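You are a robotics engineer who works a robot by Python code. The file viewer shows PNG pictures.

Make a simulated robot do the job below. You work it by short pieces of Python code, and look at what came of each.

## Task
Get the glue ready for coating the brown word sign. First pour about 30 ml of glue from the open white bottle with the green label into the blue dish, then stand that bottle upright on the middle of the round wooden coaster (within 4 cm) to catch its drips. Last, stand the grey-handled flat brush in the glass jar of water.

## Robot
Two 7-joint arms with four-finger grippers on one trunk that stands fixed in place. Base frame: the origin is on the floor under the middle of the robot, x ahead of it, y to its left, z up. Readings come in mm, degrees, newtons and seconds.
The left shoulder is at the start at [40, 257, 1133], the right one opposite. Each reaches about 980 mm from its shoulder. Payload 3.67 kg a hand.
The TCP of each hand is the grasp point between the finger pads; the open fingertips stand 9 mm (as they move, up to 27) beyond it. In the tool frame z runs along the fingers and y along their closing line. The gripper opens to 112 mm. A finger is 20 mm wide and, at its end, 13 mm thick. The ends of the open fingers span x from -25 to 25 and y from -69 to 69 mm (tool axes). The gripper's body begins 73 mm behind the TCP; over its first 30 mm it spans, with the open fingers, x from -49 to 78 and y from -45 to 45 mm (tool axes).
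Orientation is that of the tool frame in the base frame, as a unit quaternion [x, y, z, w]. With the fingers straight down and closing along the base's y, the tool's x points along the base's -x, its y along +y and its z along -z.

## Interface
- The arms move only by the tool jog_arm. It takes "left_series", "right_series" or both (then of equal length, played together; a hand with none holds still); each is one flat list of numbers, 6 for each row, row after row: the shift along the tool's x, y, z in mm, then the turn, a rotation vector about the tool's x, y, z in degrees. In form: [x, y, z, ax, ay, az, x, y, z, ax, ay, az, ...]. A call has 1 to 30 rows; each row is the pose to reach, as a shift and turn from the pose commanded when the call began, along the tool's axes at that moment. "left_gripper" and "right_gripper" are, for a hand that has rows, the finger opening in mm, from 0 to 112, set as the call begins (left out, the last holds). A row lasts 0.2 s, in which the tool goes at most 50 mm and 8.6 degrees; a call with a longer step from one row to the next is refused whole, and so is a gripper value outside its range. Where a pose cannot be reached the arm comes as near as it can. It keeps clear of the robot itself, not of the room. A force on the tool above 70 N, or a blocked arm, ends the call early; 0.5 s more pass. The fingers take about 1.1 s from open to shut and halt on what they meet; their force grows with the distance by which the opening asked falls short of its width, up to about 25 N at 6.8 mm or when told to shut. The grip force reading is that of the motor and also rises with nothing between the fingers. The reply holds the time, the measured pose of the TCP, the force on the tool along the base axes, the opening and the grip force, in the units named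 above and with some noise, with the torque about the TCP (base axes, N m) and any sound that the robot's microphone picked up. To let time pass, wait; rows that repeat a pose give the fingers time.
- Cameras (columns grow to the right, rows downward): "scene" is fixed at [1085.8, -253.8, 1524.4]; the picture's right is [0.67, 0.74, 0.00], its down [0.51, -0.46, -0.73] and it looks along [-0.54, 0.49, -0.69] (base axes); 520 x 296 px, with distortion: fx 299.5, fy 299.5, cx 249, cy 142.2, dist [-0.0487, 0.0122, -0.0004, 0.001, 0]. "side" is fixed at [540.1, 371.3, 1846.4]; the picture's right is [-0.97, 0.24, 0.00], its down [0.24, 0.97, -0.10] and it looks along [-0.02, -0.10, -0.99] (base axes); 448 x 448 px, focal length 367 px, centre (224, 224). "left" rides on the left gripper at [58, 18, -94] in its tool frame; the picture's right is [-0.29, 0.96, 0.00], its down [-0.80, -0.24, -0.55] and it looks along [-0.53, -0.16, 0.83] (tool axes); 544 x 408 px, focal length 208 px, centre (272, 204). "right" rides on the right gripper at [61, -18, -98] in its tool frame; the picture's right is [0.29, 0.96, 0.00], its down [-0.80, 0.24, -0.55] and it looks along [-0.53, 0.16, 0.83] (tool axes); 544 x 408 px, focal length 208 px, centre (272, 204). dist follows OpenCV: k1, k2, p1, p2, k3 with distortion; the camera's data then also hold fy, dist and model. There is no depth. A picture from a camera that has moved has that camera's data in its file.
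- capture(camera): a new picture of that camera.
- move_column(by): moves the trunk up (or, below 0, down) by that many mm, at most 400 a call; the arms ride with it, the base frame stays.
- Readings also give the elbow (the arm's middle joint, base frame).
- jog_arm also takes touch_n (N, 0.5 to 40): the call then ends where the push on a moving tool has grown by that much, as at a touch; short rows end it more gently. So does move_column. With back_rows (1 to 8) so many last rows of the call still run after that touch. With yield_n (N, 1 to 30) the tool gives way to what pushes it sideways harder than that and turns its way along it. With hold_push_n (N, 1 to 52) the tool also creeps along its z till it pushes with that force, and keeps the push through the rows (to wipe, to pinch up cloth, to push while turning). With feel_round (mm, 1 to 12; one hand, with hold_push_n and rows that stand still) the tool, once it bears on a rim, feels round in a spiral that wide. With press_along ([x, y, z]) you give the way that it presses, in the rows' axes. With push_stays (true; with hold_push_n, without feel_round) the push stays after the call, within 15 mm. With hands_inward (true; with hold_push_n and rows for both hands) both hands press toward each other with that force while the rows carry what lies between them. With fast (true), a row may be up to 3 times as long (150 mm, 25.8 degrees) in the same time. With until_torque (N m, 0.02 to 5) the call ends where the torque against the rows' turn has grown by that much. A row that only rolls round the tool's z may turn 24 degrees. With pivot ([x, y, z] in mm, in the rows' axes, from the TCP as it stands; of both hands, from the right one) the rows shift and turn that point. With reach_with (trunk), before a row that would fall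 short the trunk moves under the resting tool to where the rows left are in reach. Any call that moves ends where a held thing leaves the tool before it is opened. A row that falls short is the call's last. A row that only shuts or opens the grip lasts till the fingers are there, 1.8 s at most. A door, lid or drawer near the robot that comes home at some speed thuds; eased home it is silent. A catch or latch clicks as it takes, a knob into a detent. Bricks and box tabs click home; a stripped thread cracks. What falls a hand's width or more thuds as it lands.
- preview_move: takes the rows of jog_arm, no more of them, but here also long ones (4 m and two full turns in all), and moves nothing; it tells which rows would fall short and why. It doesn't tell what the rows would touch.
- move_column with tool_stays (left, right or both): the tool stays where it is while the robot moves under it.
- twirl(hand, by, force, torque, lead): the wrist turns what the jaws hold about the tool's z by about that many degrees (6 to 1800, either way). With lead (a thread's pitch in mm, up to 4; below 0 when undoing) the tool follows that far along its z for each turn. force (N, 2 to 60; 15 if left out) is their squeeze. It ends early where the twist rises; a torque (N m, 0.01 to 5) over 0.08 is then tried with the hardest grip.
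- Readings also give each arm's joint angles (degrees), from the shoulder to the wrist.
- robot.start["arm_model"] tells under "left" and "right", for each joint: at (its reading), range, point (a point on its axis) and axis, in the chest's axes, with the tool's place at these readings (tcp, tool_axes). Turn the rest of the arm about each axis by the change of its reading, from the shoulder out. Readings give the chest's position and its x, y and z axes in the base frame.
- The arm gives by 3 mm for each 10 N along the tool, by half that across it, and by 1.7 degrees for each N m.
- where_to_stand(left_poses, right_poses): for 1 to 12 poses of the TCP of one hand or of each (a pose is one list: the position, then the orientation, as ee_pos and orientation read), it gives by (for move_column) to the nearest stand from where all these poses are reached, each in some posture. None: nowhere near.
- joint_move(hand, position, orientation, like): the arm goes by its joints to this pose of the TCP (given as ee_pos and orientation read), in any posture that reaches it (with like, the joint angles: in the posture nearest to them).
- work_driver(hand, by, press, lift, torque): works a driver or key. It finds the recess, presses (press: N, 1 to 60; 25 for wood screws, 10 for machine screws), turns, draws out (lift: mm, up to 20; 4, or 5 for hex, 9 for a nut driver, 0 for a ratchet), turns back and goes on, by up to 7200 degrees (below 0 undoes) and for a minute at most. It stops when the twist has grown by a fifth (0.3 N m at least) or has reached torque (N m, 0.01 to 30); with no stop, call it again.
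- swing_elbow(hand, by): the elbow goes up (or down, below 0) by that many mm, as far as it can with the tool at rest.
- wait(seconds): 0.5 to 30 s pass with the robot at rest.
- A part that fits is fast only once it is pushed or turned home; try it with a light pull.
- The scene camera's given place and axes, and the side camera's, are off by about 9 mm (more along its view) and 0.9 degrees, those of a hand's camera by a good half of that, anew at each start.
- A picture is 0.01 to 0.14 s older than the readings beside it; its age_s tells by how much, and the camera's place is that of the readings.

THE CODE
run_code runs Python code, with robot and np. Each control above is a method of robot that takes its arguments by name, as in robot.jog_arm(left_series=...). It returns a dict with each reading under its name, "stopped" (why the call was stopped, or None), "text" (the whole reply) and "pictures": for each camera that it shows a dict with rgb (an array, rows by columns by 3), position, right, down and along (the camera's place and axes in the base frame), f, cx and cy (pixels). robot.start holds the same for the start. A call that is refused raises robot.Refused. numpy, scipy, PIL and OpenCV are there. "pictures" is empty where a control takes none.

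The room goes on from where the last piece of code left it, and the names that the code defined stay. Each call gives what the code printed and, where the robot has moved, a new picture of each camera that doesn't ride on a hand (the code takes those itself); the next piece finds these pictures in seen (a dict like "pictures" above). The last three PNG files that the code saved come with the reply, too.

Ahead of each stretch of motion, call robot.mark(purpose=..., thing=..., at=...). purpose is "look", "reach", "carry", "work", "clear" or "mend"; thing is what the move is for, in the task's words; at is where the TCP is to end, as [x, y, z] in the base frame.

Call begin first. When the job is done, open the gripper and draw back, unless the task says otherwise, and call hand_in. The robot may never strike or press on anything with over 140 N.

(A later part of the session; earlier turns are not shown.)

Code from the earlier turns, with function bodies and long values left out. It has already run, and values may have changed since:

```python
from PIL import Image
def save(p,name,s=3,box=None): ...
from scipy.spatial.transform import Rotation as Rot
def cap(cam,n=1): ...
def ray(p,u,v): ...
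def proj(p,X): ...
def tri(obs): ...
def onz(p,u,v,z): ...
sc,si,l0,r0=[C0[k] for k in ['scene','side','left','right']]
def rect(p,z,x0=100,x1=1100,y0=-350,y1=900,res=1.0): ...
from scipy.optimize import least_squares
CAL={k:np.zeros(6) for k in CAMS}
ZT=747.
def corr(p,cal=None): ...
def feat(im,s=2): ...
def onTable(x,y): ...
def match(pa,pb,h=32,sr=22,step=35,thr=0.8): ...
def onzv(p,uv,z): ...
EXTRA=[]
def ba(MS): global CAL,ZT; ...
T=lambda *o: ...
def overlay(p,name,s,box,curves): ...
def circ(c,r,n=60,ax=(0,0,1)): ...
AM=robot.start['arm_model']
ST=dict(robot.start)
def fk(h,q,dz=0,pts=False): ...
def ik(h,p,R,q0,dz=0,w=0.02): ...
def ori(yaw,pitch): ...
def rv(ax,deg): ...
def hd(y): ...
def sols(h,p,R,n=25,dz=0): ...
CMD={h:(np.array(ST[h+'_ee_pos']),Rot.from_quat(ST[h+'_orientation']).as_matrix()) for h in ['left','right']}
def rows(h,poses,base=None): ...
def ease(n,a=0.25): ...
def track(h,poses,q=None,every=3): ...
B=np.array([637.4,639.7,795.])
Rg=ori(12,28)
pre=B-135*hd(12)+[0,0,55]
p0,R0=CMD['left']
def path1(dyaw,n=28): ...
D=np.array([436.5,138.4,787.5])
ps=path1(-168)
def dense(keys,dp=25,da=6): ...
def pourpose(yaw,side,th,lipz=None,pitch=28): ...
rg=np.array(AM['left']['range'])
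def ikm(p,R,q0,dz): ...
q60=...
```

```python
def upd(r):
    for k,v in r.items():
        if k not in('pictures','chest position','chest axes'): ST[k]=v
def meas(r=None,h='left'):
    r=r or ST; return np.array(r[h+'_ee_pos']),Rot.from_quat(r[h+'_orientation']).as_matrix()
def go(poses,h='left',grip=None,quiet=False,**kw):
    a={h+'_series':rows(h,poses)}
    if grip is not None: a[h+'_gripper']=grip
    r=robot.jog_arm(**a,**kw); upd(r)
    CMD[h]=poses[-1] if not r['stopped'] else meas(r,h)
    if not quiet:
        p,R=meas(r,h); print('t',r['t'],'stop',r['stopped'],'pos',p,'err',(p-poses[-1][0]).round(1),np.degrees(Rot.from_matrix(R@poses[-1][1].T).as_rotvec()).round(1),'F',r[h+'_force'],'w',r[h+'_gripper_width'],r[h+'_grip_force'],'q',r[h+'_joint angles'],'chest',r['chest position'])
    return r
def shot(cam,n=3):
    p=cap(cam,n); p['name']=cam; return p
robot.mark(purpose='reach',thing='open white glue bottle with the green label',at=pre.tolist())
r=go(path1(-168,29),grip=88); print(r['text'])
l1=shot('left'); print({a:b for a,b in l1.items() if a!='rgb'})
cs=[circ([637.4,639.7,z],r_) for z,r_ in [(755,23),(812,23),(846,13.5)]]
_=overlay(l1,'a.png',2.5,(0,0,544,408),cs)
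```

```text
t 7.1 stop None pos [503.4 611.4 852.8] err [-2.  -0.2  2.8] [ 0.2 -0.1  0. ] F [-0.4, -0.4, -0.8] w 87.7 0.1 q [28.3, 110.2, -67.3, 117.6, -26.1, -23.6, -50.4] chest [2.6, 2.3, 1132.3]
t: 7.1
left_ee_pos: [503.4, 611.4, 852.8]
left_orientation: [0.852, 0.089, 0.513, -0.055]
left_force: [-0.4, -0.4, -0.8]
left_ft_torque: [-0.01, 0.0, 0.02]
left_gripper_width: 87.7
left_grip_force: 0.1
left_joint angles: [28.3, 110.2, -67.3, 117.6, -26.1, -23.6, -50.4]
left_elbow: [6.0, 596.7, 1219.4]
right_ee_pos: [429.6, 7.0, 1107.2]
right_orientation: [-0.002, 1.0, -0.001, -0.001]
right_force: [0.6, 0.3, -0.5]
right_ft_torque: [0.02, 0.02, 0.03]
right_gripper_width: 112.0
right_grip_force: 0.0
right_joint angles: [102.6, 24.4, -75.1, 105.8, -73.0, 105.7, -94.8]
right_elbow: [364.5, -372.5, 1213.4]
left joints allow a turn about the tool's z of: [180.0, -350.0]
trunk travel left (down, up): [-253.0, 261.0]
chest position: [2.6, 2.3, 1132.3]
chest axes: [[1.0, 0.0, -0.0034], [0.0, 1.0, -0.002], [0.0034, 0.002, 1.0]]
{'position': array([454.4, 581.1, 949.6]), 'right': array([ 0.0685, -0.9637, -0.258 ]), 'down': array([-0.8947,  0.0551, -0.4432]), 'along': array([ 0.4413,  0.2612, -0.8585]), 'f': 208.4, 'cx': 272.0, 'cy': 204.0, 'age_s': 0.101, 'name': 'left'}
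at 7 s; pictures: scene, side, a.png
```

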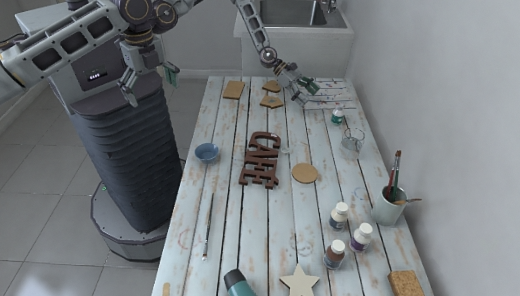

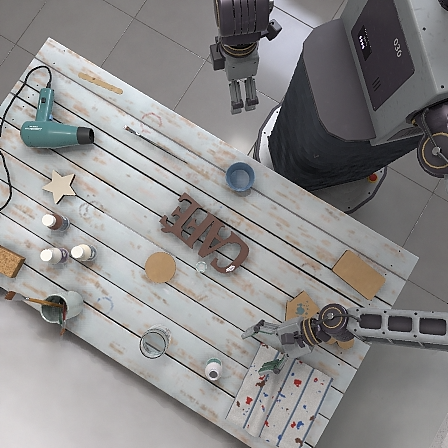

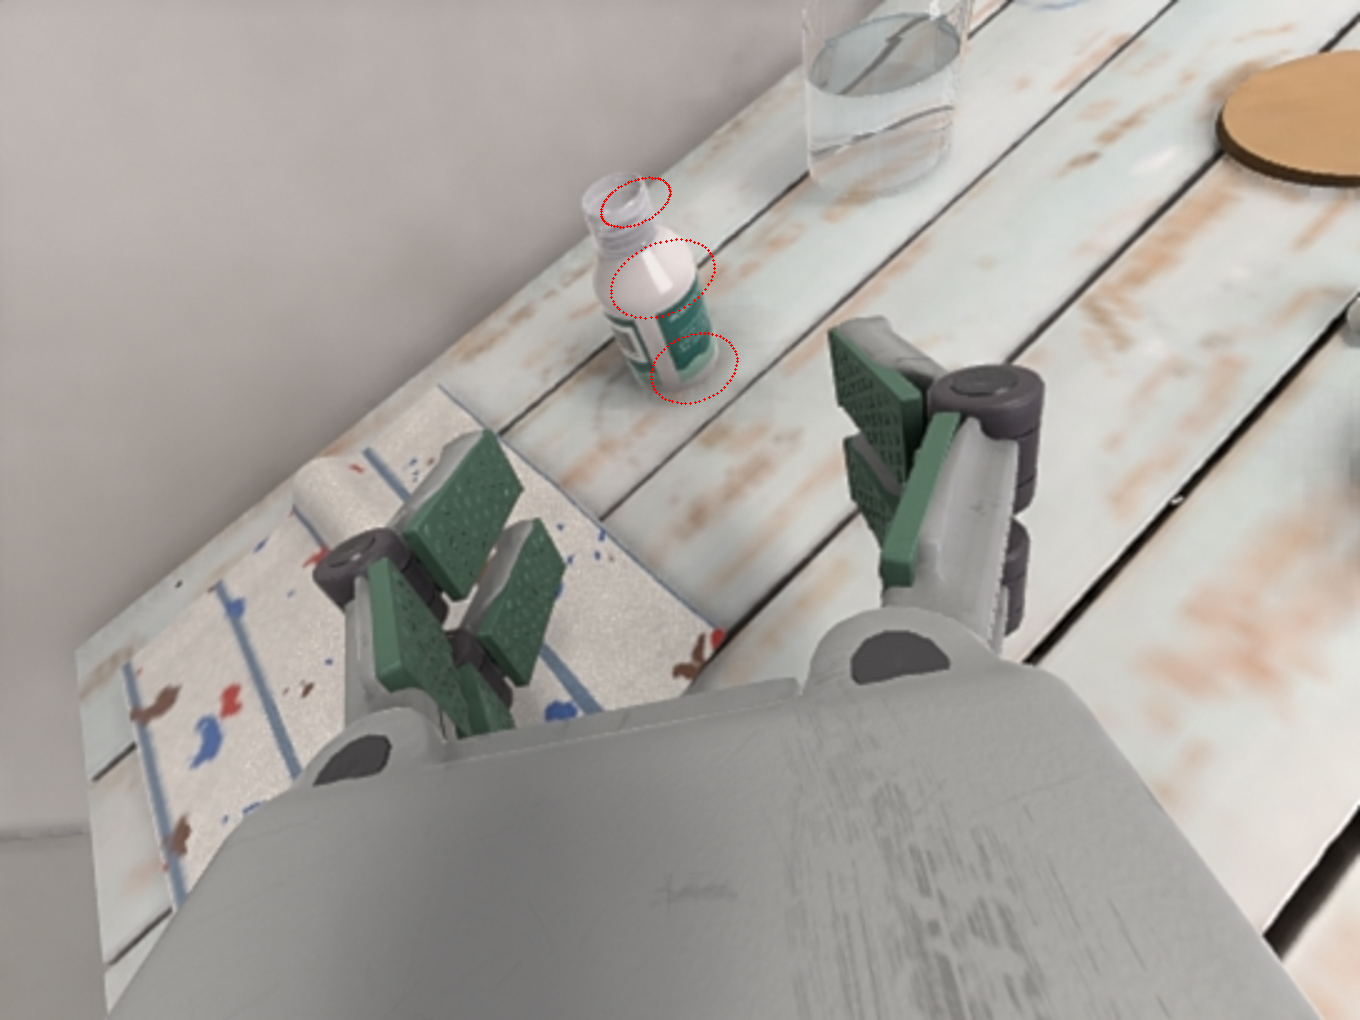

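```python
l1['tcp']=meas(); l0['tcp']=meas(robot.start); r0['tcp']=meas(robot.start,'right')
tipsL=np.array([[25,-56,9],[5,-56,9],[-5,-56,9],[-25,-56,9],[25,56,9],[5,56,9],[-5,56,9],[-25,56,9]],float)
uvL=np.array([(437,459),(473,518),(492,549),(523,596),(895,324),(898,403),(904,444),(907,508)])/2.5
uvR=np.array([(419,281),(417,376),(415,419),(413,491),(929,436),(887,505),(866,538),(833,592)])/2.5
W=lambda p,X: p['tcp'][0]+X@p['tcp'][1].T
for p,uv in((l0,uvL),(r0,uvR)):
    print((proj(p,W(p,tipsL))-uv).round(1).T); print((proj(corr(p),W(p,tipsL))-uv).round(1).T)
for p in (l0,l1,r0): print(p['tcp'][1].T@(p['position']-p['tcp'][0]), p['tcp'][1].T@p['along'])
si1=shot('side',6); sc1=shot('scene',6)
EXTRA[:]=[lambda cal,z:(proj(corr(l0,cal),W(l0,tipsL))-uvL).ravel()/4, lambda cal,z:(proj(corr(r0,cal),W(r0,tipsL))-uvR).ravel()/4]
for it in range(2):
    MS=[match(si1,sc1),match(si1,l0),match(si1,r0),match(l0,r0),match(l0,sc),match(si1,l1,thr=.75),match(l0,l1,thr=.75)]
    ba(MS)
print('bottle top',T((sc,340.3,105.2),(si,213.3,374.4),(r0,1198/2.5,672/2.5),(l1,616/2.5,197/2.5)))
save(l1,'a.png',10,(215,55,315,170))
```

```text
[[-9.1 -5.4 -5.  -3.1 13.1 13.3 11.5 11.3]
 [-2.5  1.8  1.7  4.8 -8.9 -2.3 -2.2  1. ]]
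[[-0.1  2.   1.7  2.4  7.6  8.2  6.5  6.7]
 [ 1.   3.2  2.3  3.9 -0.9  2.2  0.9  1.9]]
[[ 8.9  8.1  8.2  7.7  5.2  4.4  5.   4.2]
 [13.8 12.6 11.3 10.4  9.8  9.3  8.   7.6]]
[[-3.7 -3.4 -2.8 -2.4  5.7  3.9  4.1  2.8]
 [ 3.6  5.7  5.7  6.7  4.3  5.4  4.8  5.6]]
[ 59.5         16.80796619 -96.03380797] [-0.5285     -0.15833228  0.83401833]
[ 60.24498215  19.20776835 -93.22517772] [-0.53193672 -0.1615898   0.83121925]
[ 62.33150891 -18.47020719 -97.23869828] [-0.53088583  0.16050563  0.83201981]
ZT 756.6 +- 1.4 {'scene': array([  1.66,  -3.46, -17.66,   0.15,   0.25,   0.56]), 'side': array([-5.39, -4.47, 10.25,  0.07,  0.08, -0.23]), 'left': array([  0.67,   1.  , -12.48,  -0.29,   0.18,   0.31]), 'right': array([ 2.35,  4.9 ,  3.4 , -0.21,  0.34,  0.09])} [(57, np.float64(0.58)), (61, np.float64(0.23)), (65, np.float64(0.33)), (58, np.float64(0.2)), (38, np.float64(0.53)), (14, np.float64(0.5)), (15, np.float64(0.36))]
ZT 756.7 +- 1.4 {'scene': array([  2.65,  -2.77, -17.95,   0.2 ,   0.2 ,   0.61]), 'side': array([-4.58, -4.51, 10.3 ,  0.06,  0.04, -0.22]), 'left': array([  0.79,   0.82, -12.53,  -0.3 ,   0.17,   0.31]), 'right': array([ 2.43,  4.9 ,  3.35, -0.21,  0.34,  0.11])} [(57, np.float64(0.52)), (63, np.float64(0.23)), (59, np.float64(0.28)), (55, np.float64(0.18)), (39, np.float64(0.39)), (13, np.float64(0.38)), (14, np.float64(0.54))]
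bottle top (array([639.2, 644.1, 848. ]), [array([-0.2,  0. ]), array([-0.2,  0.5]), array([ 0. , -0.1]), array([ 0.4, -0.2])])
at 7 s; pictures: a.png
```

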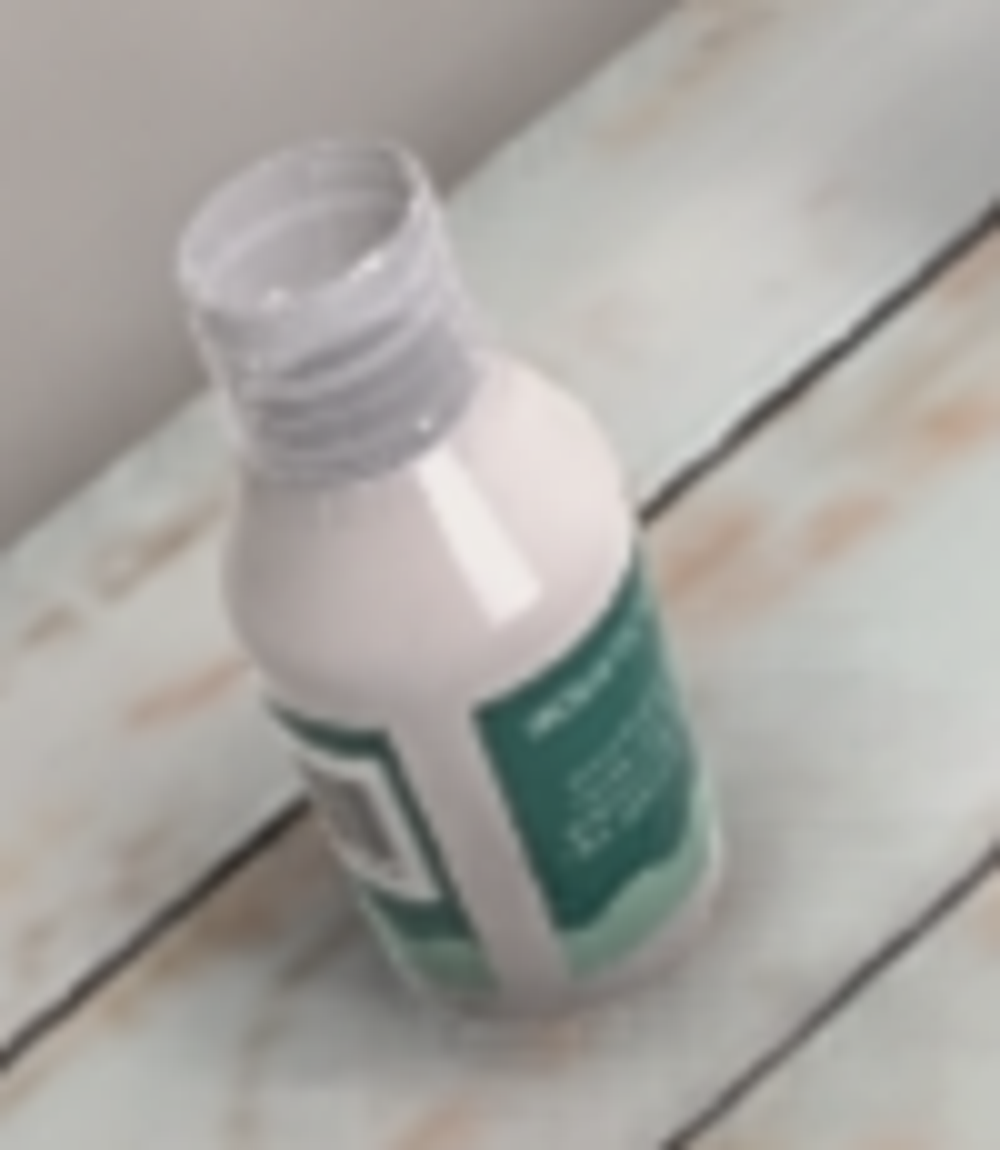

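```python
def tipres(cal,z,pr=False):
    def f(g):
        X=tipsL.copy(); X[:,1]=np.sign(X[:,1])*(56+g[0]); X[:,2]+=g[1]; X[:,0]+=np.sign(X[:,0])*np.where(abs(X[:,0])>10,g[2],g[3])
        return np.r_[(proj(corr(l0,cal),W(l0,X+g[4:7]))-uvL).ravel()/1.5,(proj(corr(r0,cal),W(r0,X+g[7:10]))-uvR).ravel()/1.5,g[:4]/[1,1.5,1,1],g[4:]/1.2]
    f0=f(np.zeros(10)); J=np.array([f(e*.5)-f0 for e in np.eye(10)]).T*2; g=-np.linalg.lstsq(J,f0,rcond=None)[0]
    if pr: print('g',g.round(1),(f(g)[:32]*1.5).round(1))
    return f0+J@g
EXTRA[:]=[tipres]; ba(MS); tipres(CAL,ZT,True)
X,e=T((sc,340.3,105.2),(si,213.3,374.4),(r0,1198/2.5,672/2.5),(l1,215+30.4,55+22.8)); print(X,e)
cs=[circ([X[0],X[1],z],r_,90) for z,r_ in [(ZT+1,21),(ZT+56,22.5),(X[2]-20,12.5),(X[2],12.5)]]
_=overlay(l1,'a.png',10,(215,55,315,170),cs)
```

```text
ZT 755.9 +- 1.8 {'scene': array([  3.33,  -1.98, -17.72,   0.2 ,   0.19,   0.59]), 'side': array([-4.96, -4.38, 11.1 ,  0.06,  0.03, -0.25]), 'left': array([  0.94,   0.9 , -11.56,  -0.29,   0.18,   0.28]), 'right': array([ 2.22,  4.93,  4.38, -0.22,  0.35,  0.08])} [(57, np.float64(0.53)), (63, np.float64(0.22)), (59, np.float64(0.27)), (55, np.float64(0.18)), (39, np.float64(0.41)), (13, np.float64(0.36)), (14, np.float64(0.57))]
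g [-0.6  0.1 -0.6  0.3 -0.7 -0.1 -0.8 -0.3 -0.3  0.9] [-0.7 -0.4  0.5  0.3  0.5 -0.1  0.5  0.5 -0.6 -0.4  0.6  0.4 -0.7 -0.4 -0.1 -0.9 -0.6  0.5 -0.6  0.2 -0.1  0.9  0.1  0.5  0.7 -0.4  0.4 -0.7  0.5 -0.6  0.3
 -0.8]
[639.7 644.3 847.5] [array([-0.1, -0.1]), array([-0.2,  0.6]), array([0.2, 0.1]), array([1.2, 0.4])]
at 7 s; pictures: a.png
```

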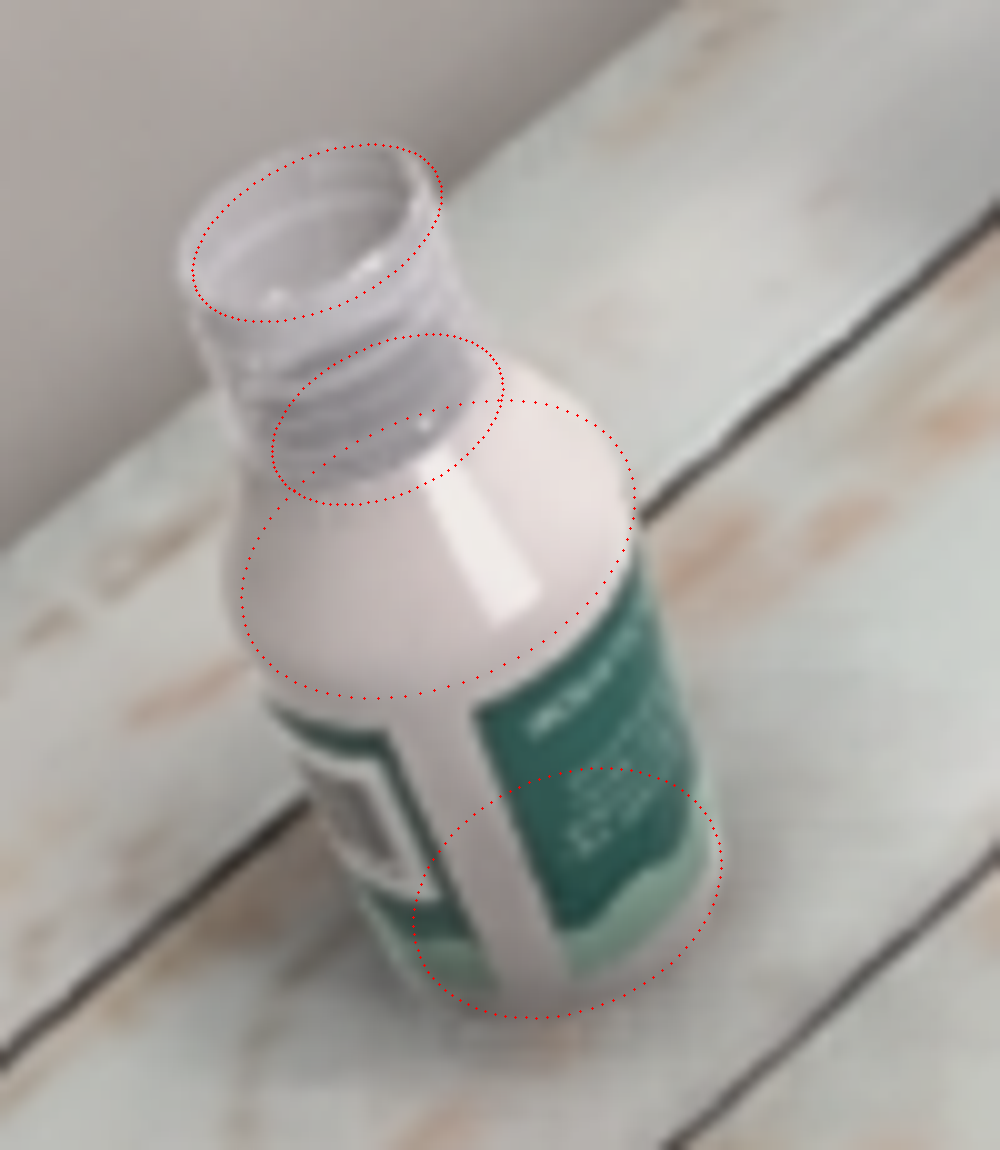

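```python
CMD['left']=(meas()[0],CMD['left'][1])
B=np.array([639.3,645.3,795.]); p0=CMD['left'][0]
robot.mark(purpose='reach',thing='open white glue bottle with the green label',at=B.tolist())
r=go([(p0+(B-p0)*s,Rg) for s in ease(8,0.35)])
l2=shot('left'); l2['tcp']=meas()
cs=[circ([B[0],B[1],z],r_,90) for z,r_ in [(ZT+1,21),(ZT+56,23),(828,12.5),(848,12.5)]]
_=overlay(l2,'a.png',2.5,(0,0,544,408),cs)
```

```text
t 9.2 stop None pos [638.6 646.  795.3] err [-0.7  0.7  0.3] [0.1 0.2 0. ] F [0.6, -0.7, 0.0] w 87.7 0.1 q [24.9, 83.6, -51.2, 89.6, 3.9, -15.6, -92.6] chest [4.3, 2.6, 1131.7]
at 9 s; pictures: scene, side, a.png
```

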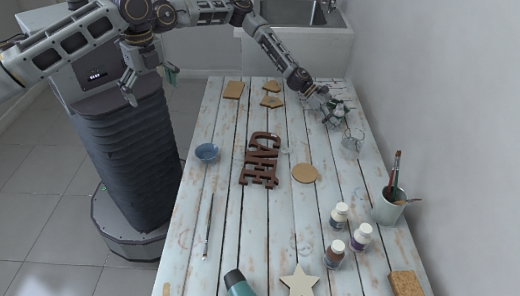

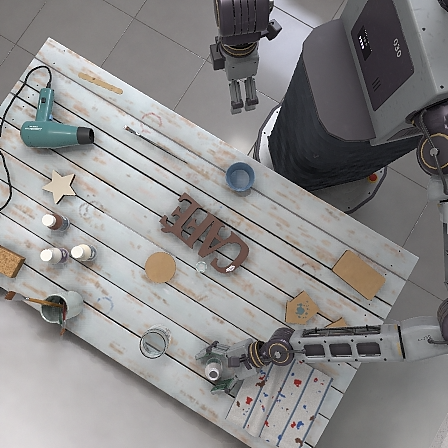

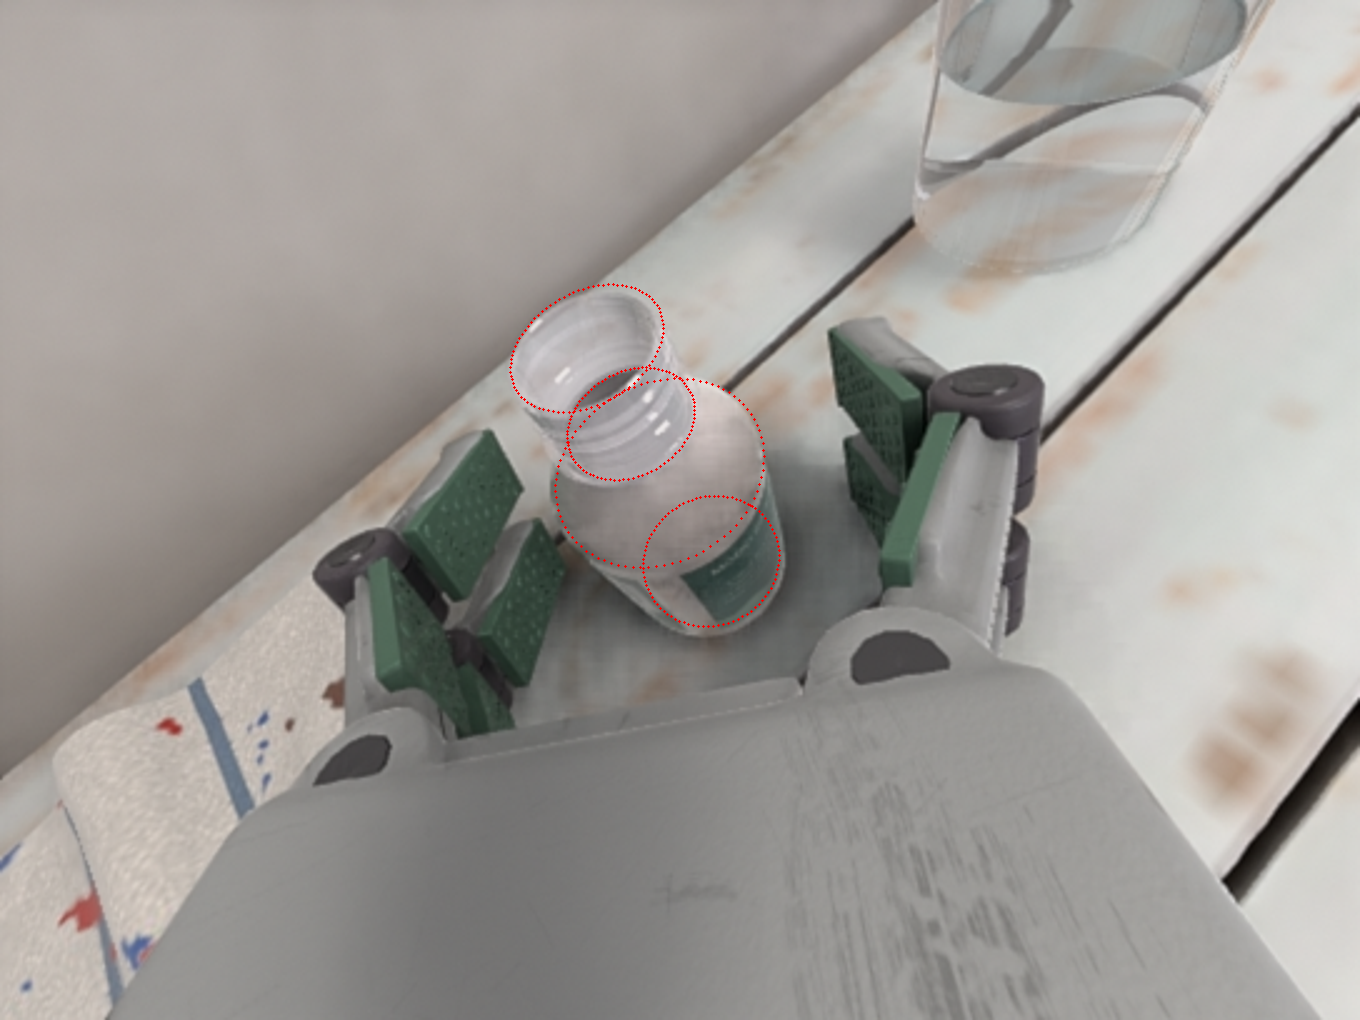

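```python
w0=robot.wait(seconds=2); print(w0['text'])
r=go([CMD['left']],grip=40); print(r['text'])
l3=shot('left'); l3['tcp']=meas()
_=overlay(l3,'a.png',2.5,(0,0,544,408),cs)
```

```text
t: 11.2
left_ee_pos: [639.7, 646.1, 795.0]
left_orientation: [0.853, 0.089, 0.511, -0.055]
left_force: [-0.5, 0.4, -0.3]
left_mean force: [-0.01, -0.03, 0.09]
left_ft_torque: [0.03, -0.03, 0.01]
left_gripper_width: 87.7
left_grip_force: 0.2
left_joint angles: [25.1, 83.4, -51.3, 89.5, 4.1, -15.6, -92.9]
left_elbow: [86.5, 603.6, 1085.3]
right_ee_pos: [429.7, 7.0, 1107.2]
right_orientation: [-0.001, 1.0, -0.001, -0.001]
right_force: [-0.5, 0.4, 0.5]
right_mean force: [-0.05, -0.08, 0.07]
right_ft_torque: [0.02, 0.0, 0.01]
right_gripper_width: 112.0
right_grip_force: 0.1
right_joint angles: [102.6, 24.4, -75.0, 105.9, -73.0, 105.7, -94.7]
right_elbow: [364.5, -375.3, 1213.6]
trunk travel left (down, up): [-253.0, 261.0]
chest position: [4.4, 2.6, 1131.7]
chest axes: [[1.0, 0.0, -0.004], [0.0, 1.0, -0.0022], [0.004, 0.0022, 1.0]]
t 12.8 stop None pos [639.2 646.5 795. ] err [-0.1  1.2  0. ] [-0.1  0.3 -0.1] F [-0.1, -0.1, 0.7] w 44.4 14.8 q [25.4, 83.6, -51.7, 89.5, 5.1, -15.4, -93.6] chest [4.4, 2.6, 1131.7]
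t: 12.8
left_ee_pos: [639.2, 646.5, 795.0]
left_orientation: [0.854, 0.089, 0.51, -0.053]
left_force: [-0.1, -0.1, 0.7]
left_mean force: [0.1, 0.33, -0.08]
left_ft_torque: [0.03, -0.01, 0.0]
left_gripper_width: 44.4
left_grip_force: 14.8
left_joint angles: [25.4, 83.6, -51.7, 89.5, 5.1, -15.4, -93.6]
left_elbow: [86.2, 603.4, 1083.5]
right_ee_pos: [429.7, 7.0, 1107.2]
right_orientation: [-0.001, 1.0, -0.001, -0.001]
right_force: [0.1, -0.6, -0.9]
right_mean force: [0.16, 0.17, 0.13]
right_ft_torque: [0.01, 0.02, -0.02]
right_gripper_width: 112.0
right_grip_force: 0.2
right_joint angles: [102.6, 24.4, -75.0, 105.9, -73.0, 105.7, -94.7]
right_elbow: [364.5, -375.3, 1213.6]
left joints allow a turn about the tool's z of: [90.0, -360.0]
trunk travel left (down, up): [-253.0, 261.0]
chest position: [4.4, 2.6, 1131.7]
chest axes: [[1.0, 0.0, -0.0041], [0.0, 1.0, -0.0022], [0.0041, 0.0022, 1.0]]
at 13 s; pictures: scene, side, a.png
```

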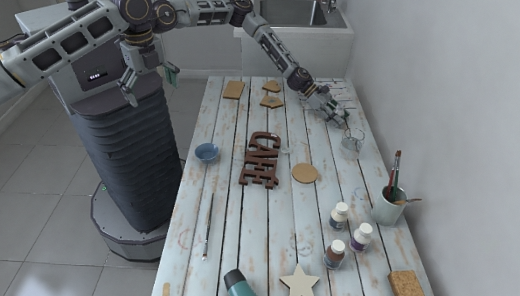

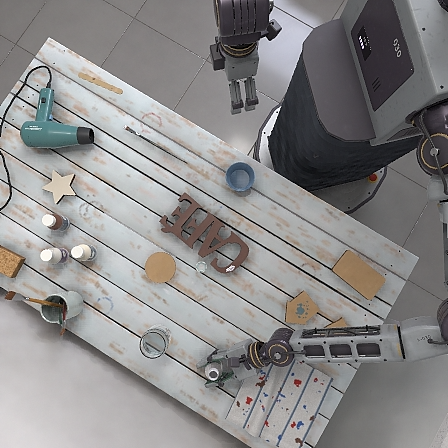

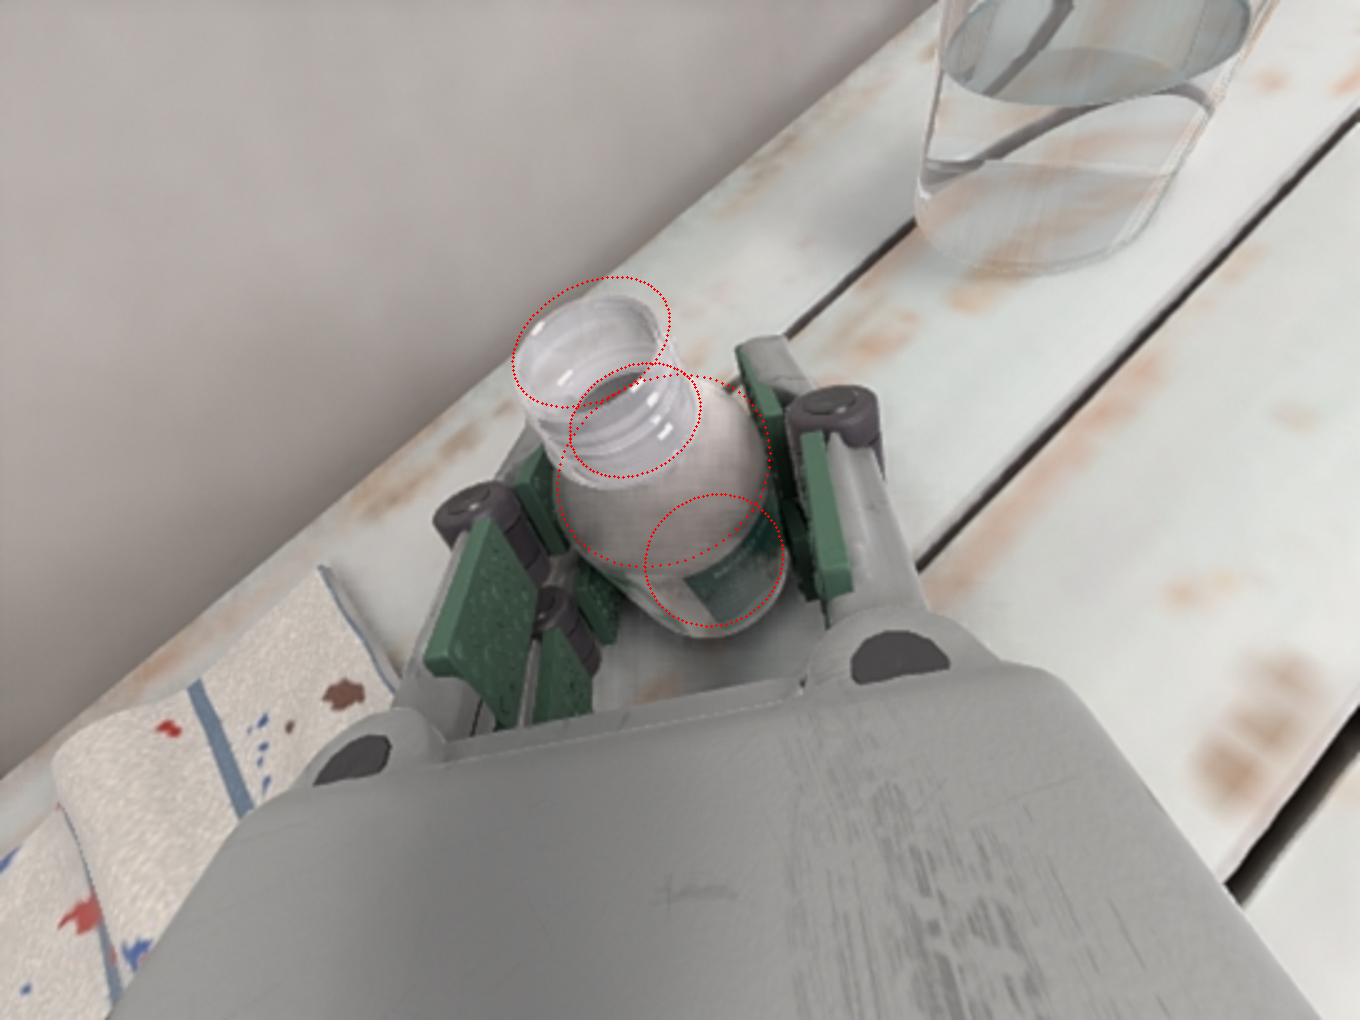

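```python
robot.mark(purpose='carry',thing='open white glue bottle with the green label',at=(B+[0,0,130]).tolist())
r=robot.move_column(by=130); upd(r); ST['chest position']=r['chest position']; ST['chest axes']=r['chest axes']; print(r['text'])
CMD['left']=(CMD['left'][0]+[0,0,130],Rg)
l4=shot('left'); l4['tcp']=meas(); r1=shot('right',8); r1['tcp']=meas(r,'right'); save(l4,'a.png',2)
MS+= [match(si1,l4,thr=.75),match(l0,l4,thr=.75),match(l1,l4,thr=.75),match(si1,r1),match(r0,r1)]
ba(MS)
print('coaster',T((sc,915/3,519/3),(si,481/3,802/3),(l0,675/2.5,538/2.5)))
print('dish rim',T((sc,620/3,455/3),(si,110+1043/8,105+572/8),(l0,367/2.5,366/2.5),(r0,835/2.5,323/2.5)))
print('jar top',T((sc,354.7,134.4),(si,152.9,345.4),(l0,866/2.5,583/2.5)))
```

```text
t: 15.0
left_ee_pos: [638.4, 646.4, 922.2]
left_orientation: [0.854, 0.088, 0.51, -0.053]
left_force: [-0.2, 0.3, -0.6]
left_ft_torque: [0.0, 0.0, 0.0]
left_gripper_width: 44.4
left_grip_force: 14.6
left_joint angles: [26.6, 83.8, -53.3, 89.6, 4.0, -15.4, -92.3]
left_elbow: [83.0, 604.7, 1213.6]
right_ee_pos: [430.6, 7.2, 1235.1]
right_orientation: [-0.001, 1.0, -0.001, -0.002]
right_force: [0.6, 0.7, 0.2]
right_ft_torque: [0.01, -0.03, 0.03]
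right_gripper_width: 112.0
right_grip_force: 0.0
right_joint angles: [102.6, 24.5, -75.1, 106.0, -73.0, 105.7, -94.7]
right_elbow: [362.3, -375.3, 1341.0]
trunk travel left (down, up): [-383.0, 131.0]
chest position: [6.3, 3.4, 1260.8]
chest axes: [[1.0, 0.0, -0.0044], [0.0, 1.0, -0.0024], [0.0044, 0.0024, 1.0]]
ZT 757.1 +- 1.6 {'scene': array([  3.66,  -2.82, -16.54,   0.22,   0.15,   0.53]), 'side': array([-5.75,  0.31, 10.92,  0.3 ,  0.11, -0.31]), 'left': array([  1.8 ,   0.91, -12.36,  -0.26,   0.1 ,   0.2 ]), 'right': array([ 2.12,  9.51,  2.91,  0.22,  0.36, -0.05])} [(57, np.float64(0.58)), (63, np.float64(0.28)), (59, np.float64(0.63)), (55, np.float64(0.46)), (39, np.float64(0.52)), (13, np.float64(0.66)), (14, np.float64(0.82)), (8, np.float64(2.06)), (7, np.float64(1.98)), (5, np.float64(2.47)), (67, np.float64(0.61)), (99, np.float64(0.9))]
coaster (array([725.8, 340.5, 759. ]), [array([-0.1,  0.1]), array([0.3, 0.3]), array([-0.2,  0.3])])
dish rim (array([437.7, 140.1, 789.9]), [array([-0.2, -0.1]), array([0.3, 0.2]), array([0.1, 0. ]), array([-0.4,  0.4])])
jar top (array([773.6, 533.9, 849.7]), [array([-0.2,  0.2]), array([ 0. , -0.3]), array([0.7, 0.2])])
at 15 s; pictures: scene, side, a.png
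```

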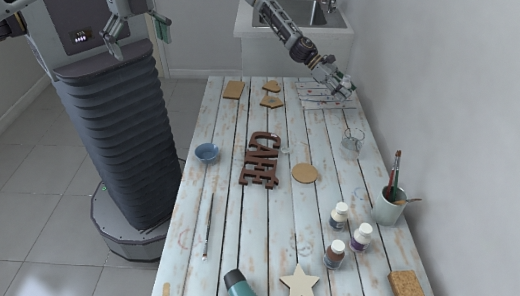

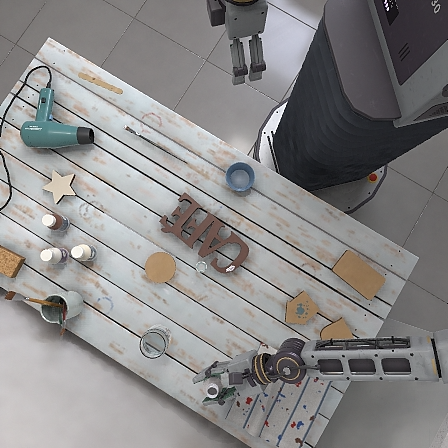

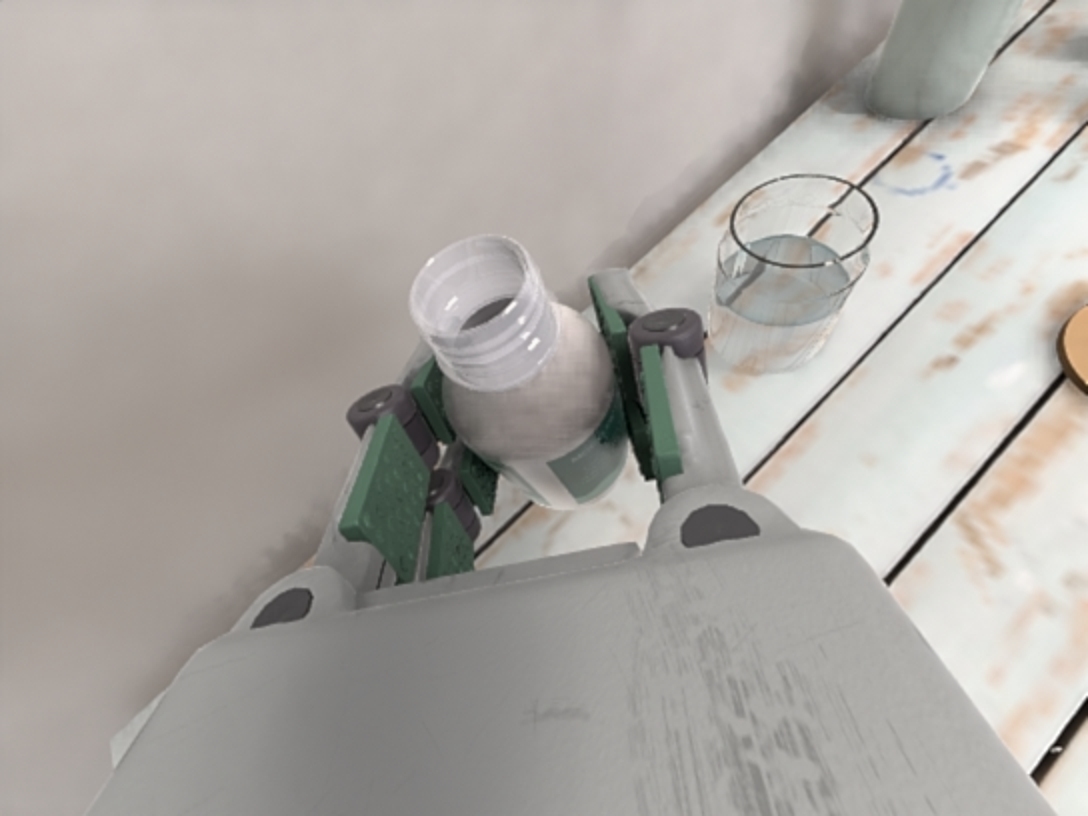

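```python
CMD['left']=(np.array([638.8,646.0,922.8]),Rg)
D=np.array([437.3,139.5,789.])
g=np.mgrid[-22:22.01:.5,-22:22.01:.5,2:92:.5].reshape(3,-1).T; g=g[np.hypot(g[:,0],g[:,1])<np.interp(g[:,2],[0,56,72,92],[21.8,21.8,11,11])]
def held(th,h=0):
    s,c=np.sin(np.radians(th)),np.cos(np.radians(th)); return ((g[:,2]*c-g[:,0]*s)<92*c-11*s+h).sum()*.125/1000
print([(t,round(held(t))) for t in range(30,111,5)])
def pourpose(yaw,side,th,pitch=28):
    u=hd(yaw+side); Rt=rv(np.cross([0,0,1],u),th)
    lip=Rt@(np.array([0,0,52.5])+12*u-1.5*hd(yaw))
    z=np.interp(th,[0,30,50,70,90,110],[905,880,853,829,816,814])
    return np.r_[(D-7*u)[:2],z]-lip, Rt@ori(yaw,pitch)
def camat(p,R):
    q=dict(l4); p4,R4=l4['tcp']; M=R@R4.T
    q['position']=p+M@(l4['position']-p4)
    for k in('right','down','along'): q[k]=M@l4[k]
    return q
ims=[]
for yaw,side in ((-25,20),(-30,40)):
    seq=[(np.array([560,400,905.]),ori(-10,28))]+[pourpose(yaw,side,t) for t in (30,50,70,85,100,115)]
    print(yaw,side,robot.preview_move(left_series=rows('left',seq))['text'])
    ims.append(np.hstack([overlay(camat(*pourpose(yaw,side,t)),None,1.2,(0,0,544,408),[circ(D,42,120),circ(D-[0,0,20],33,60),circ(D-[0,0,30],28.5,30)]) for t in (65,80,95)]))
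Image.fromarray(np.vstack(ims)).save('a.png')
```

```text
[(30, 100), (35, 100), (40, 99), (45, 98), (50, 97), (55, 94), (60, 90), (65, 83), (70, 74), (75, 60), (80, 45), (85, 31), (90, 18), (95, 7), (100, 1), (105, 0), (110, 0)]
-25 20 every row is in reach
-30 40 every row is in reach
at 15 s; pictures: scene, side, a.png
```

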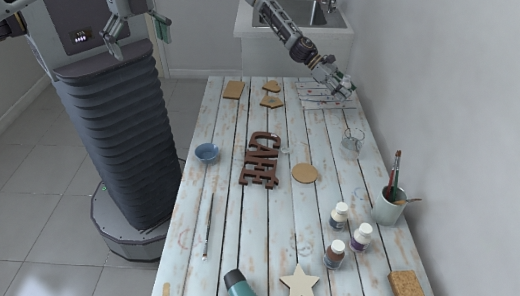

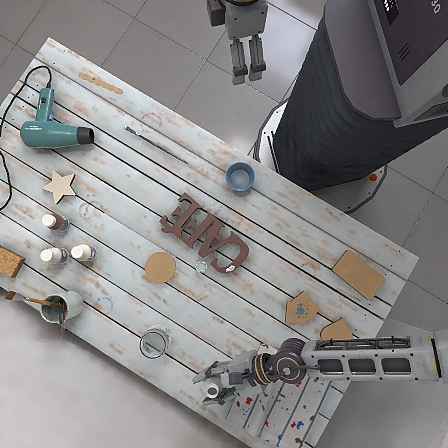

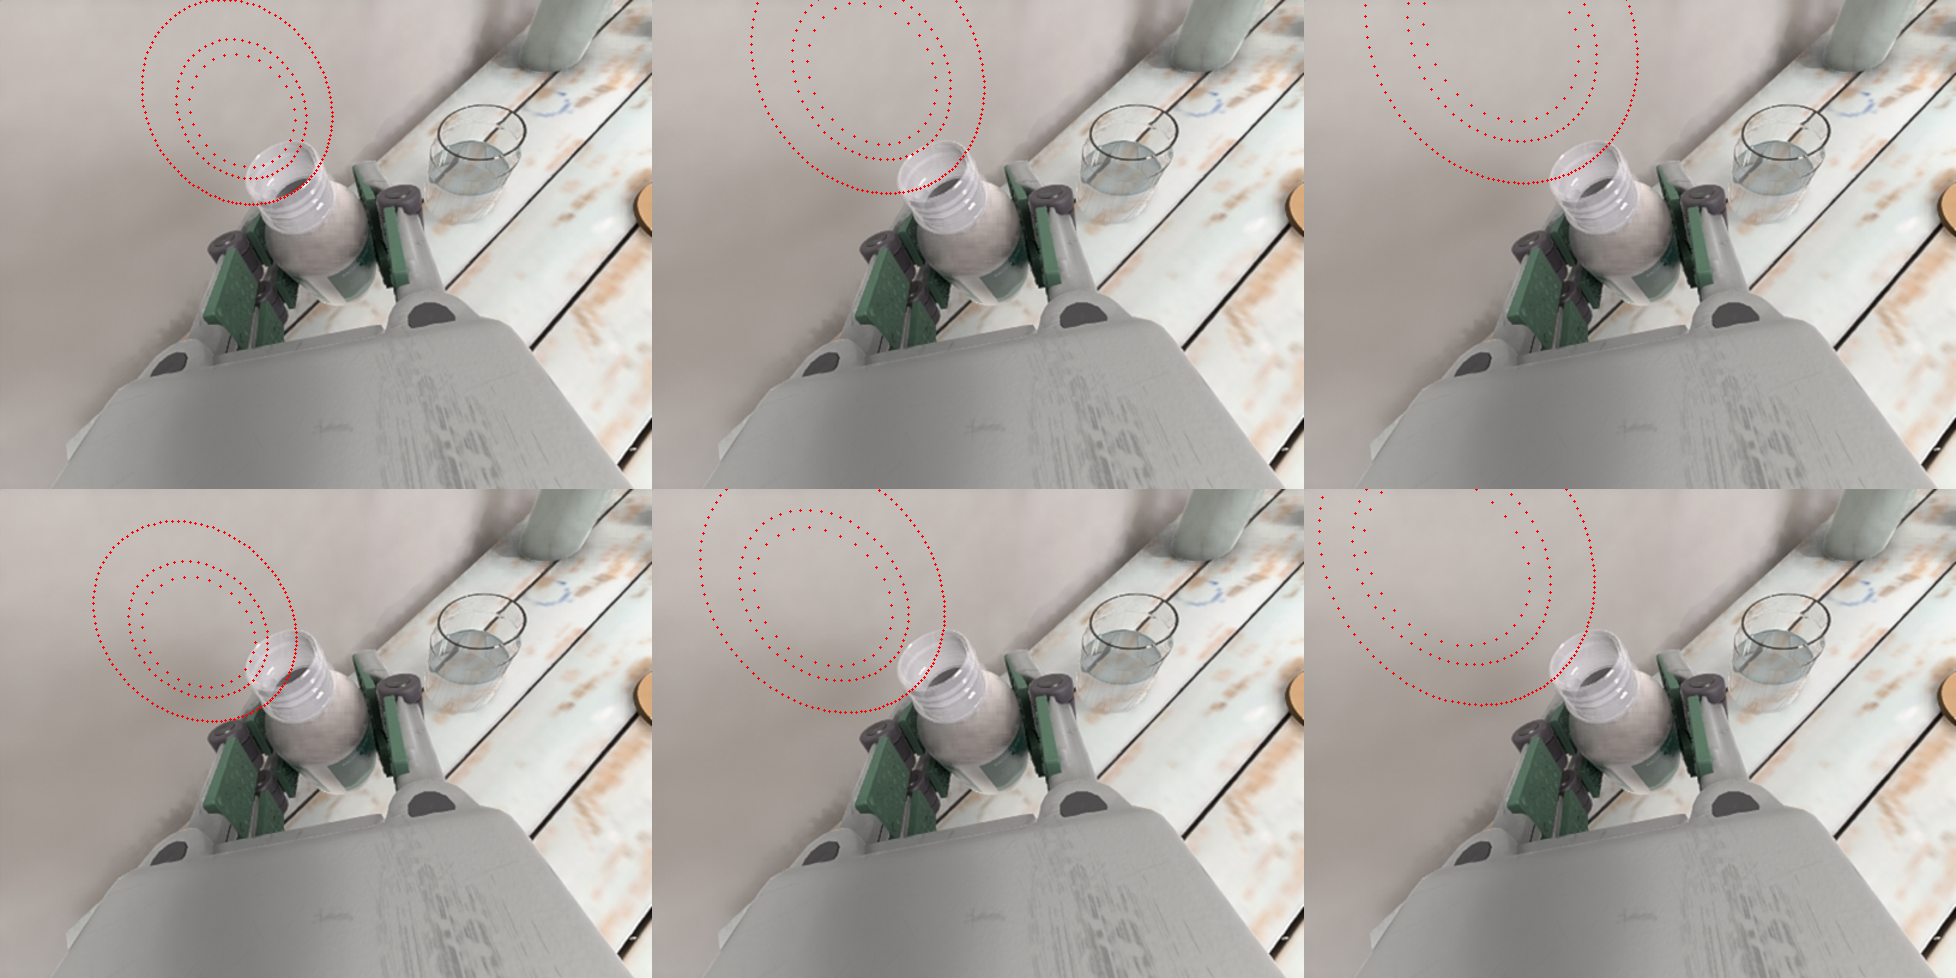

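```python
YAW,SIDE=-28,30
PP=lambda t: pourpose(YAW,SIDE,t)
fing=np.array([[x,s*y,z] for s in(1,-1) for x in np.linspace(-27,27,7) for y,z in [(22,25),(36,25),(22,10),(38,10),(22,-5),(42,-5),(22,-20),(50,-20),(55,-50)]])
bot=np.vstack([circ([0,0,z-39],r_,24) for z,r_ in [(0,23),(14,23),(28,23),(42,23),(56,23),(72,13),(92,13)]])@Rg
rim=circ(D,43,90); mins=[]
for t in range(30,111,10):
    p,R=PP(t); X=p+np.vstack([fing,bot])@R.T
    mins.append(np.linalg.norm(X[:,None]-rim,axis=2).min()); print(t,p.round(),round(mins[-1],1),'lowest',X[:,2].min().round())
assert min(mins)>9
p0=CMD['left'][0]; pe,Re=PP(40); ps=[]
ctrl=np.array([535,330,905.])
for s in ease(22,0.3):
    p=(1-s)**2*p0+2*s*(1-s)*ctrl+s*s*pe
    yaw=12+(YAW-12)*min(1,s/0.9); k=np.clip((s-0.45)/0.55,0,1); th=40*k**1.4
    ps.append((p,rv(np.cross([0,0,1],hd(yaw+SIDE)),th)@ori(yaw,28)))
pv=robot.preview_move(left_series=rows('left',ps+[PP(t) for t in (55,70,85,100)]))['text']; print(pv)
if 'every row' in pv:
    robot.mark(purpose='carry',thing='glue bottle to the blue dish',at=pe.tolist())
    r=go(ps); l5=shot('left',6); l5['tcp']=meas()
    _=overlay(l5,'a.png',2.5,(0,0,544,408),[circ(D,42,120),circ(D-[0,0,30],28.5,60)])
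```

```text
30 [395. 137. 840.] 5.8 lowest 795.0
40 [388. 137. 833.] 7.7 lowest 789.0
50 [383. 137. 827.] 2.9 lowest 785.0
60 [380. 137. 824.] 2.7 lowest 784.0
70 [377. 137. 821.] 1.7 lowest 780.0
80 [377. 137. 824.] 2.3 lowest 779.0
90 [378. 137. 827.] 2.7 lowest 779.0
100 [381. 137. 835.] 8.4 lowest 785.0
110 [385. 137. 842.] 14.4 lowest 793.0
Traceback (most recent call last):
  File "code18", line 10, in <module>
    assert min(mins)>9
           ^^^^^^^^^^^
AssertionError
at 15 s; pictures: none, as the robot has not moved
```

```python
YAW,SIDE=-25,22
rim=circ(D,43,90); need=[]
for t in range(30,111,10):
    p,R=pourpose(YAW,SIDE,t); X=p+np.vstack([fing,bot])@R.T
    dz=30
    while np.linalg.norm((X+[0,0,dz-1])[:,None]-rim,axis=2).min()>10 and dz>-10: dz-=1
    need.append(np.interp(t,[0,30,50,70,90,110],[905,880,853,829,816,814])+dz)
print(need)
```

```text
[np.float64(885.0), np.float64(866.5), np.float64(857.0), np.float64(850.0), np.float64(845.0), np.float64(840.5), np.float64(830.0), np.float64(815.0), np.float64(804.0)]
at 15 s; pictures: none, as the robot has not moved
```

```python
def pp2(yaw,side,th,off,z):
    u=hd(yaw+side); Rt=rv(np.cross([0,0,1],u),th)
    lip=Rt@(np.array([0,0,52.5])+12*u-1.5*hd(yaw))
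    return np.r_[(D-off*u)[:2],z]-lip, Rt@ori(yaw,28)
for side in (0,12,22):
  for off in (8,12,15):
    need=[]
    for t in range(40,111,10):
        p,R=pp2(YAW,side,t,off,0); X=p+np.vstack([fing,bot])@R.T; z=890
        while np.linalg.norm((X+[0,0,z-1])[:,None]-rim,axis=2).min()>9 and z>800: z-=1
        need.append(z)
    print(side,off,need)
```

```text
0 8 [864, 847, 840, 835, 827, 811, 804, 800]
0 12 [855, 845, 839, 834, 817, 810, 802, 800]
0 15 [854, 845, 840, 832, 815, 807, 800, 800]
12 8 [864, 851, 845, 841, 833, 823, 807, 800]
12 12 [858, 850, 845, 840, 831, 812, 804, 800]
12 15 [857, 850, 845, 838, 825, 808, 800, 800]
22 8 [865, 855, 849, 844, 839, 826, 810, 803]
22 12 [863, 856, 850, 845, 837, 815, 807, 800]
22 15 [862, 855, 849, 845, 831, 813, 800, 800]
at 15 s; pictures: none, as the robot has not moved
```

```python
YAW,SIDE=-25,14
PP=lambda t: pp2(YAW,SIDE,t,12,np.interp(t,[0,20,40,50,60,70,80,90,100,110],[905,888,862,853,846,840,832,820,815,815]))
p0=CMD['left'][0]; pe,Re=PP(42); ps=[]
for s in ease(22,0.3):
    p=(1-s)**2*p0+2*s*(1-s)*ctrl+s*s*pe+[0,0,25*s*s*(1-s)*6.75*0.6]
    yaw=12+(YAW-12)*min(1,s/0.9); k=np.clip((s-0.45)/0.55,0,1); th=42*k**1.4
    ps.append((p,rv(np.cross([0,0,1],hd(yaw+SIDE)),th)@ori(yaw,28)))
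clr=lambda p,R: np.linalg.norm((p+np.vstack([fing,bot])@R.T)[:,None]-rim,axis=2).min()
cl=[round(clr(*a)) for a in ps[-8:]]; print(cl)
pv=robot.preview_move(left_series=rows('left',ps+[PP(t) for t in (55,70,85,100,112)]))['text']; print(pv)
if 'every row' in pv and min(cl)>=8:
    robot.mark(purpose='carry',thing='glue bottle to the blue dish',at=pe.tolist())
    r=go(ps); l5=shot('left',6); l5['tcp']=meas()
    _=overlay(l5,'a.png',2.5,(0,0,544,408),[circ(D,42,120),circ(D-[0,0,30],28.5,60)])
```

```text
Traceback (most recent call last):
  File "code21", line 6, in <module>
    p=(1-s)**2*p0+2*s*(1-s)*ctrl+s*s*pe+[0,0,25*s*s*(1-s)*6.75*0.6]
                            ^^^^
NameError: name 'ctrl' is not defined
at 15 s; pictures: none, as the robot has not moved
```

```python
ctrl=np.array([535,330,905.]); ps=[]
for s in ease(22,0.3):
    p=(1-s)**2*p0+2*s*(1-s)*ctrl+s*s*pe+[0,0,25*s*s*(1-s)*6.75*0.4]
    yaw=12+(YAW-12)*min(1,s/0.9); k=np.clip((s-0.45)/0.55,0,1); th=42*k**1.4
    ps.append((p,rv(np.cross([0,0,1],hd(yaw+SIDE)),th)@ori(yaw,28)))
clr=lambda p,R: np.linalg.norm((p+np.vstack([fing,bot])@R.T)[:,None]-rim,axis=2).min()
cl=[round(clr(*a)) for a in ps[-8:]]; print(cl)
pv=robot.preview_move(left_series=rows('left',ps+[PP(t) for t in (55,70,85,100,112)]))['text']; print(pv)
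if 'every row' in pv and min(cl)>=8:
    robot.mark(purpose='carry',thing='glue bottle to the blue dish',at=pe.tolist())
    r=go(ps); l5=shot('left',6); l5['tcp']=meas()
    _=overlay(l5,'a.png',2.5,(0,0,544,408),[circ(D,42,120),circ(D-[0,0,30],28.5,60)])
```

```text
[61, 43, 26, 15, 10, 13, 12, 12]
every row is in reach
t 20.4 stop None pos [381.9 150.2 828.4] err [-1.4  0.6  0.2] [ 0.1  0.1 -0.1] F [0.5, -0.1, -0.5] w 44.4 15.3 q [26.3, 63.6, -64.5, 133.2, 39.4, -62.3, -131.4] chest [5.5, 1.3, 1260.4]
at 23 s; pictures: scene, side, a.png
```

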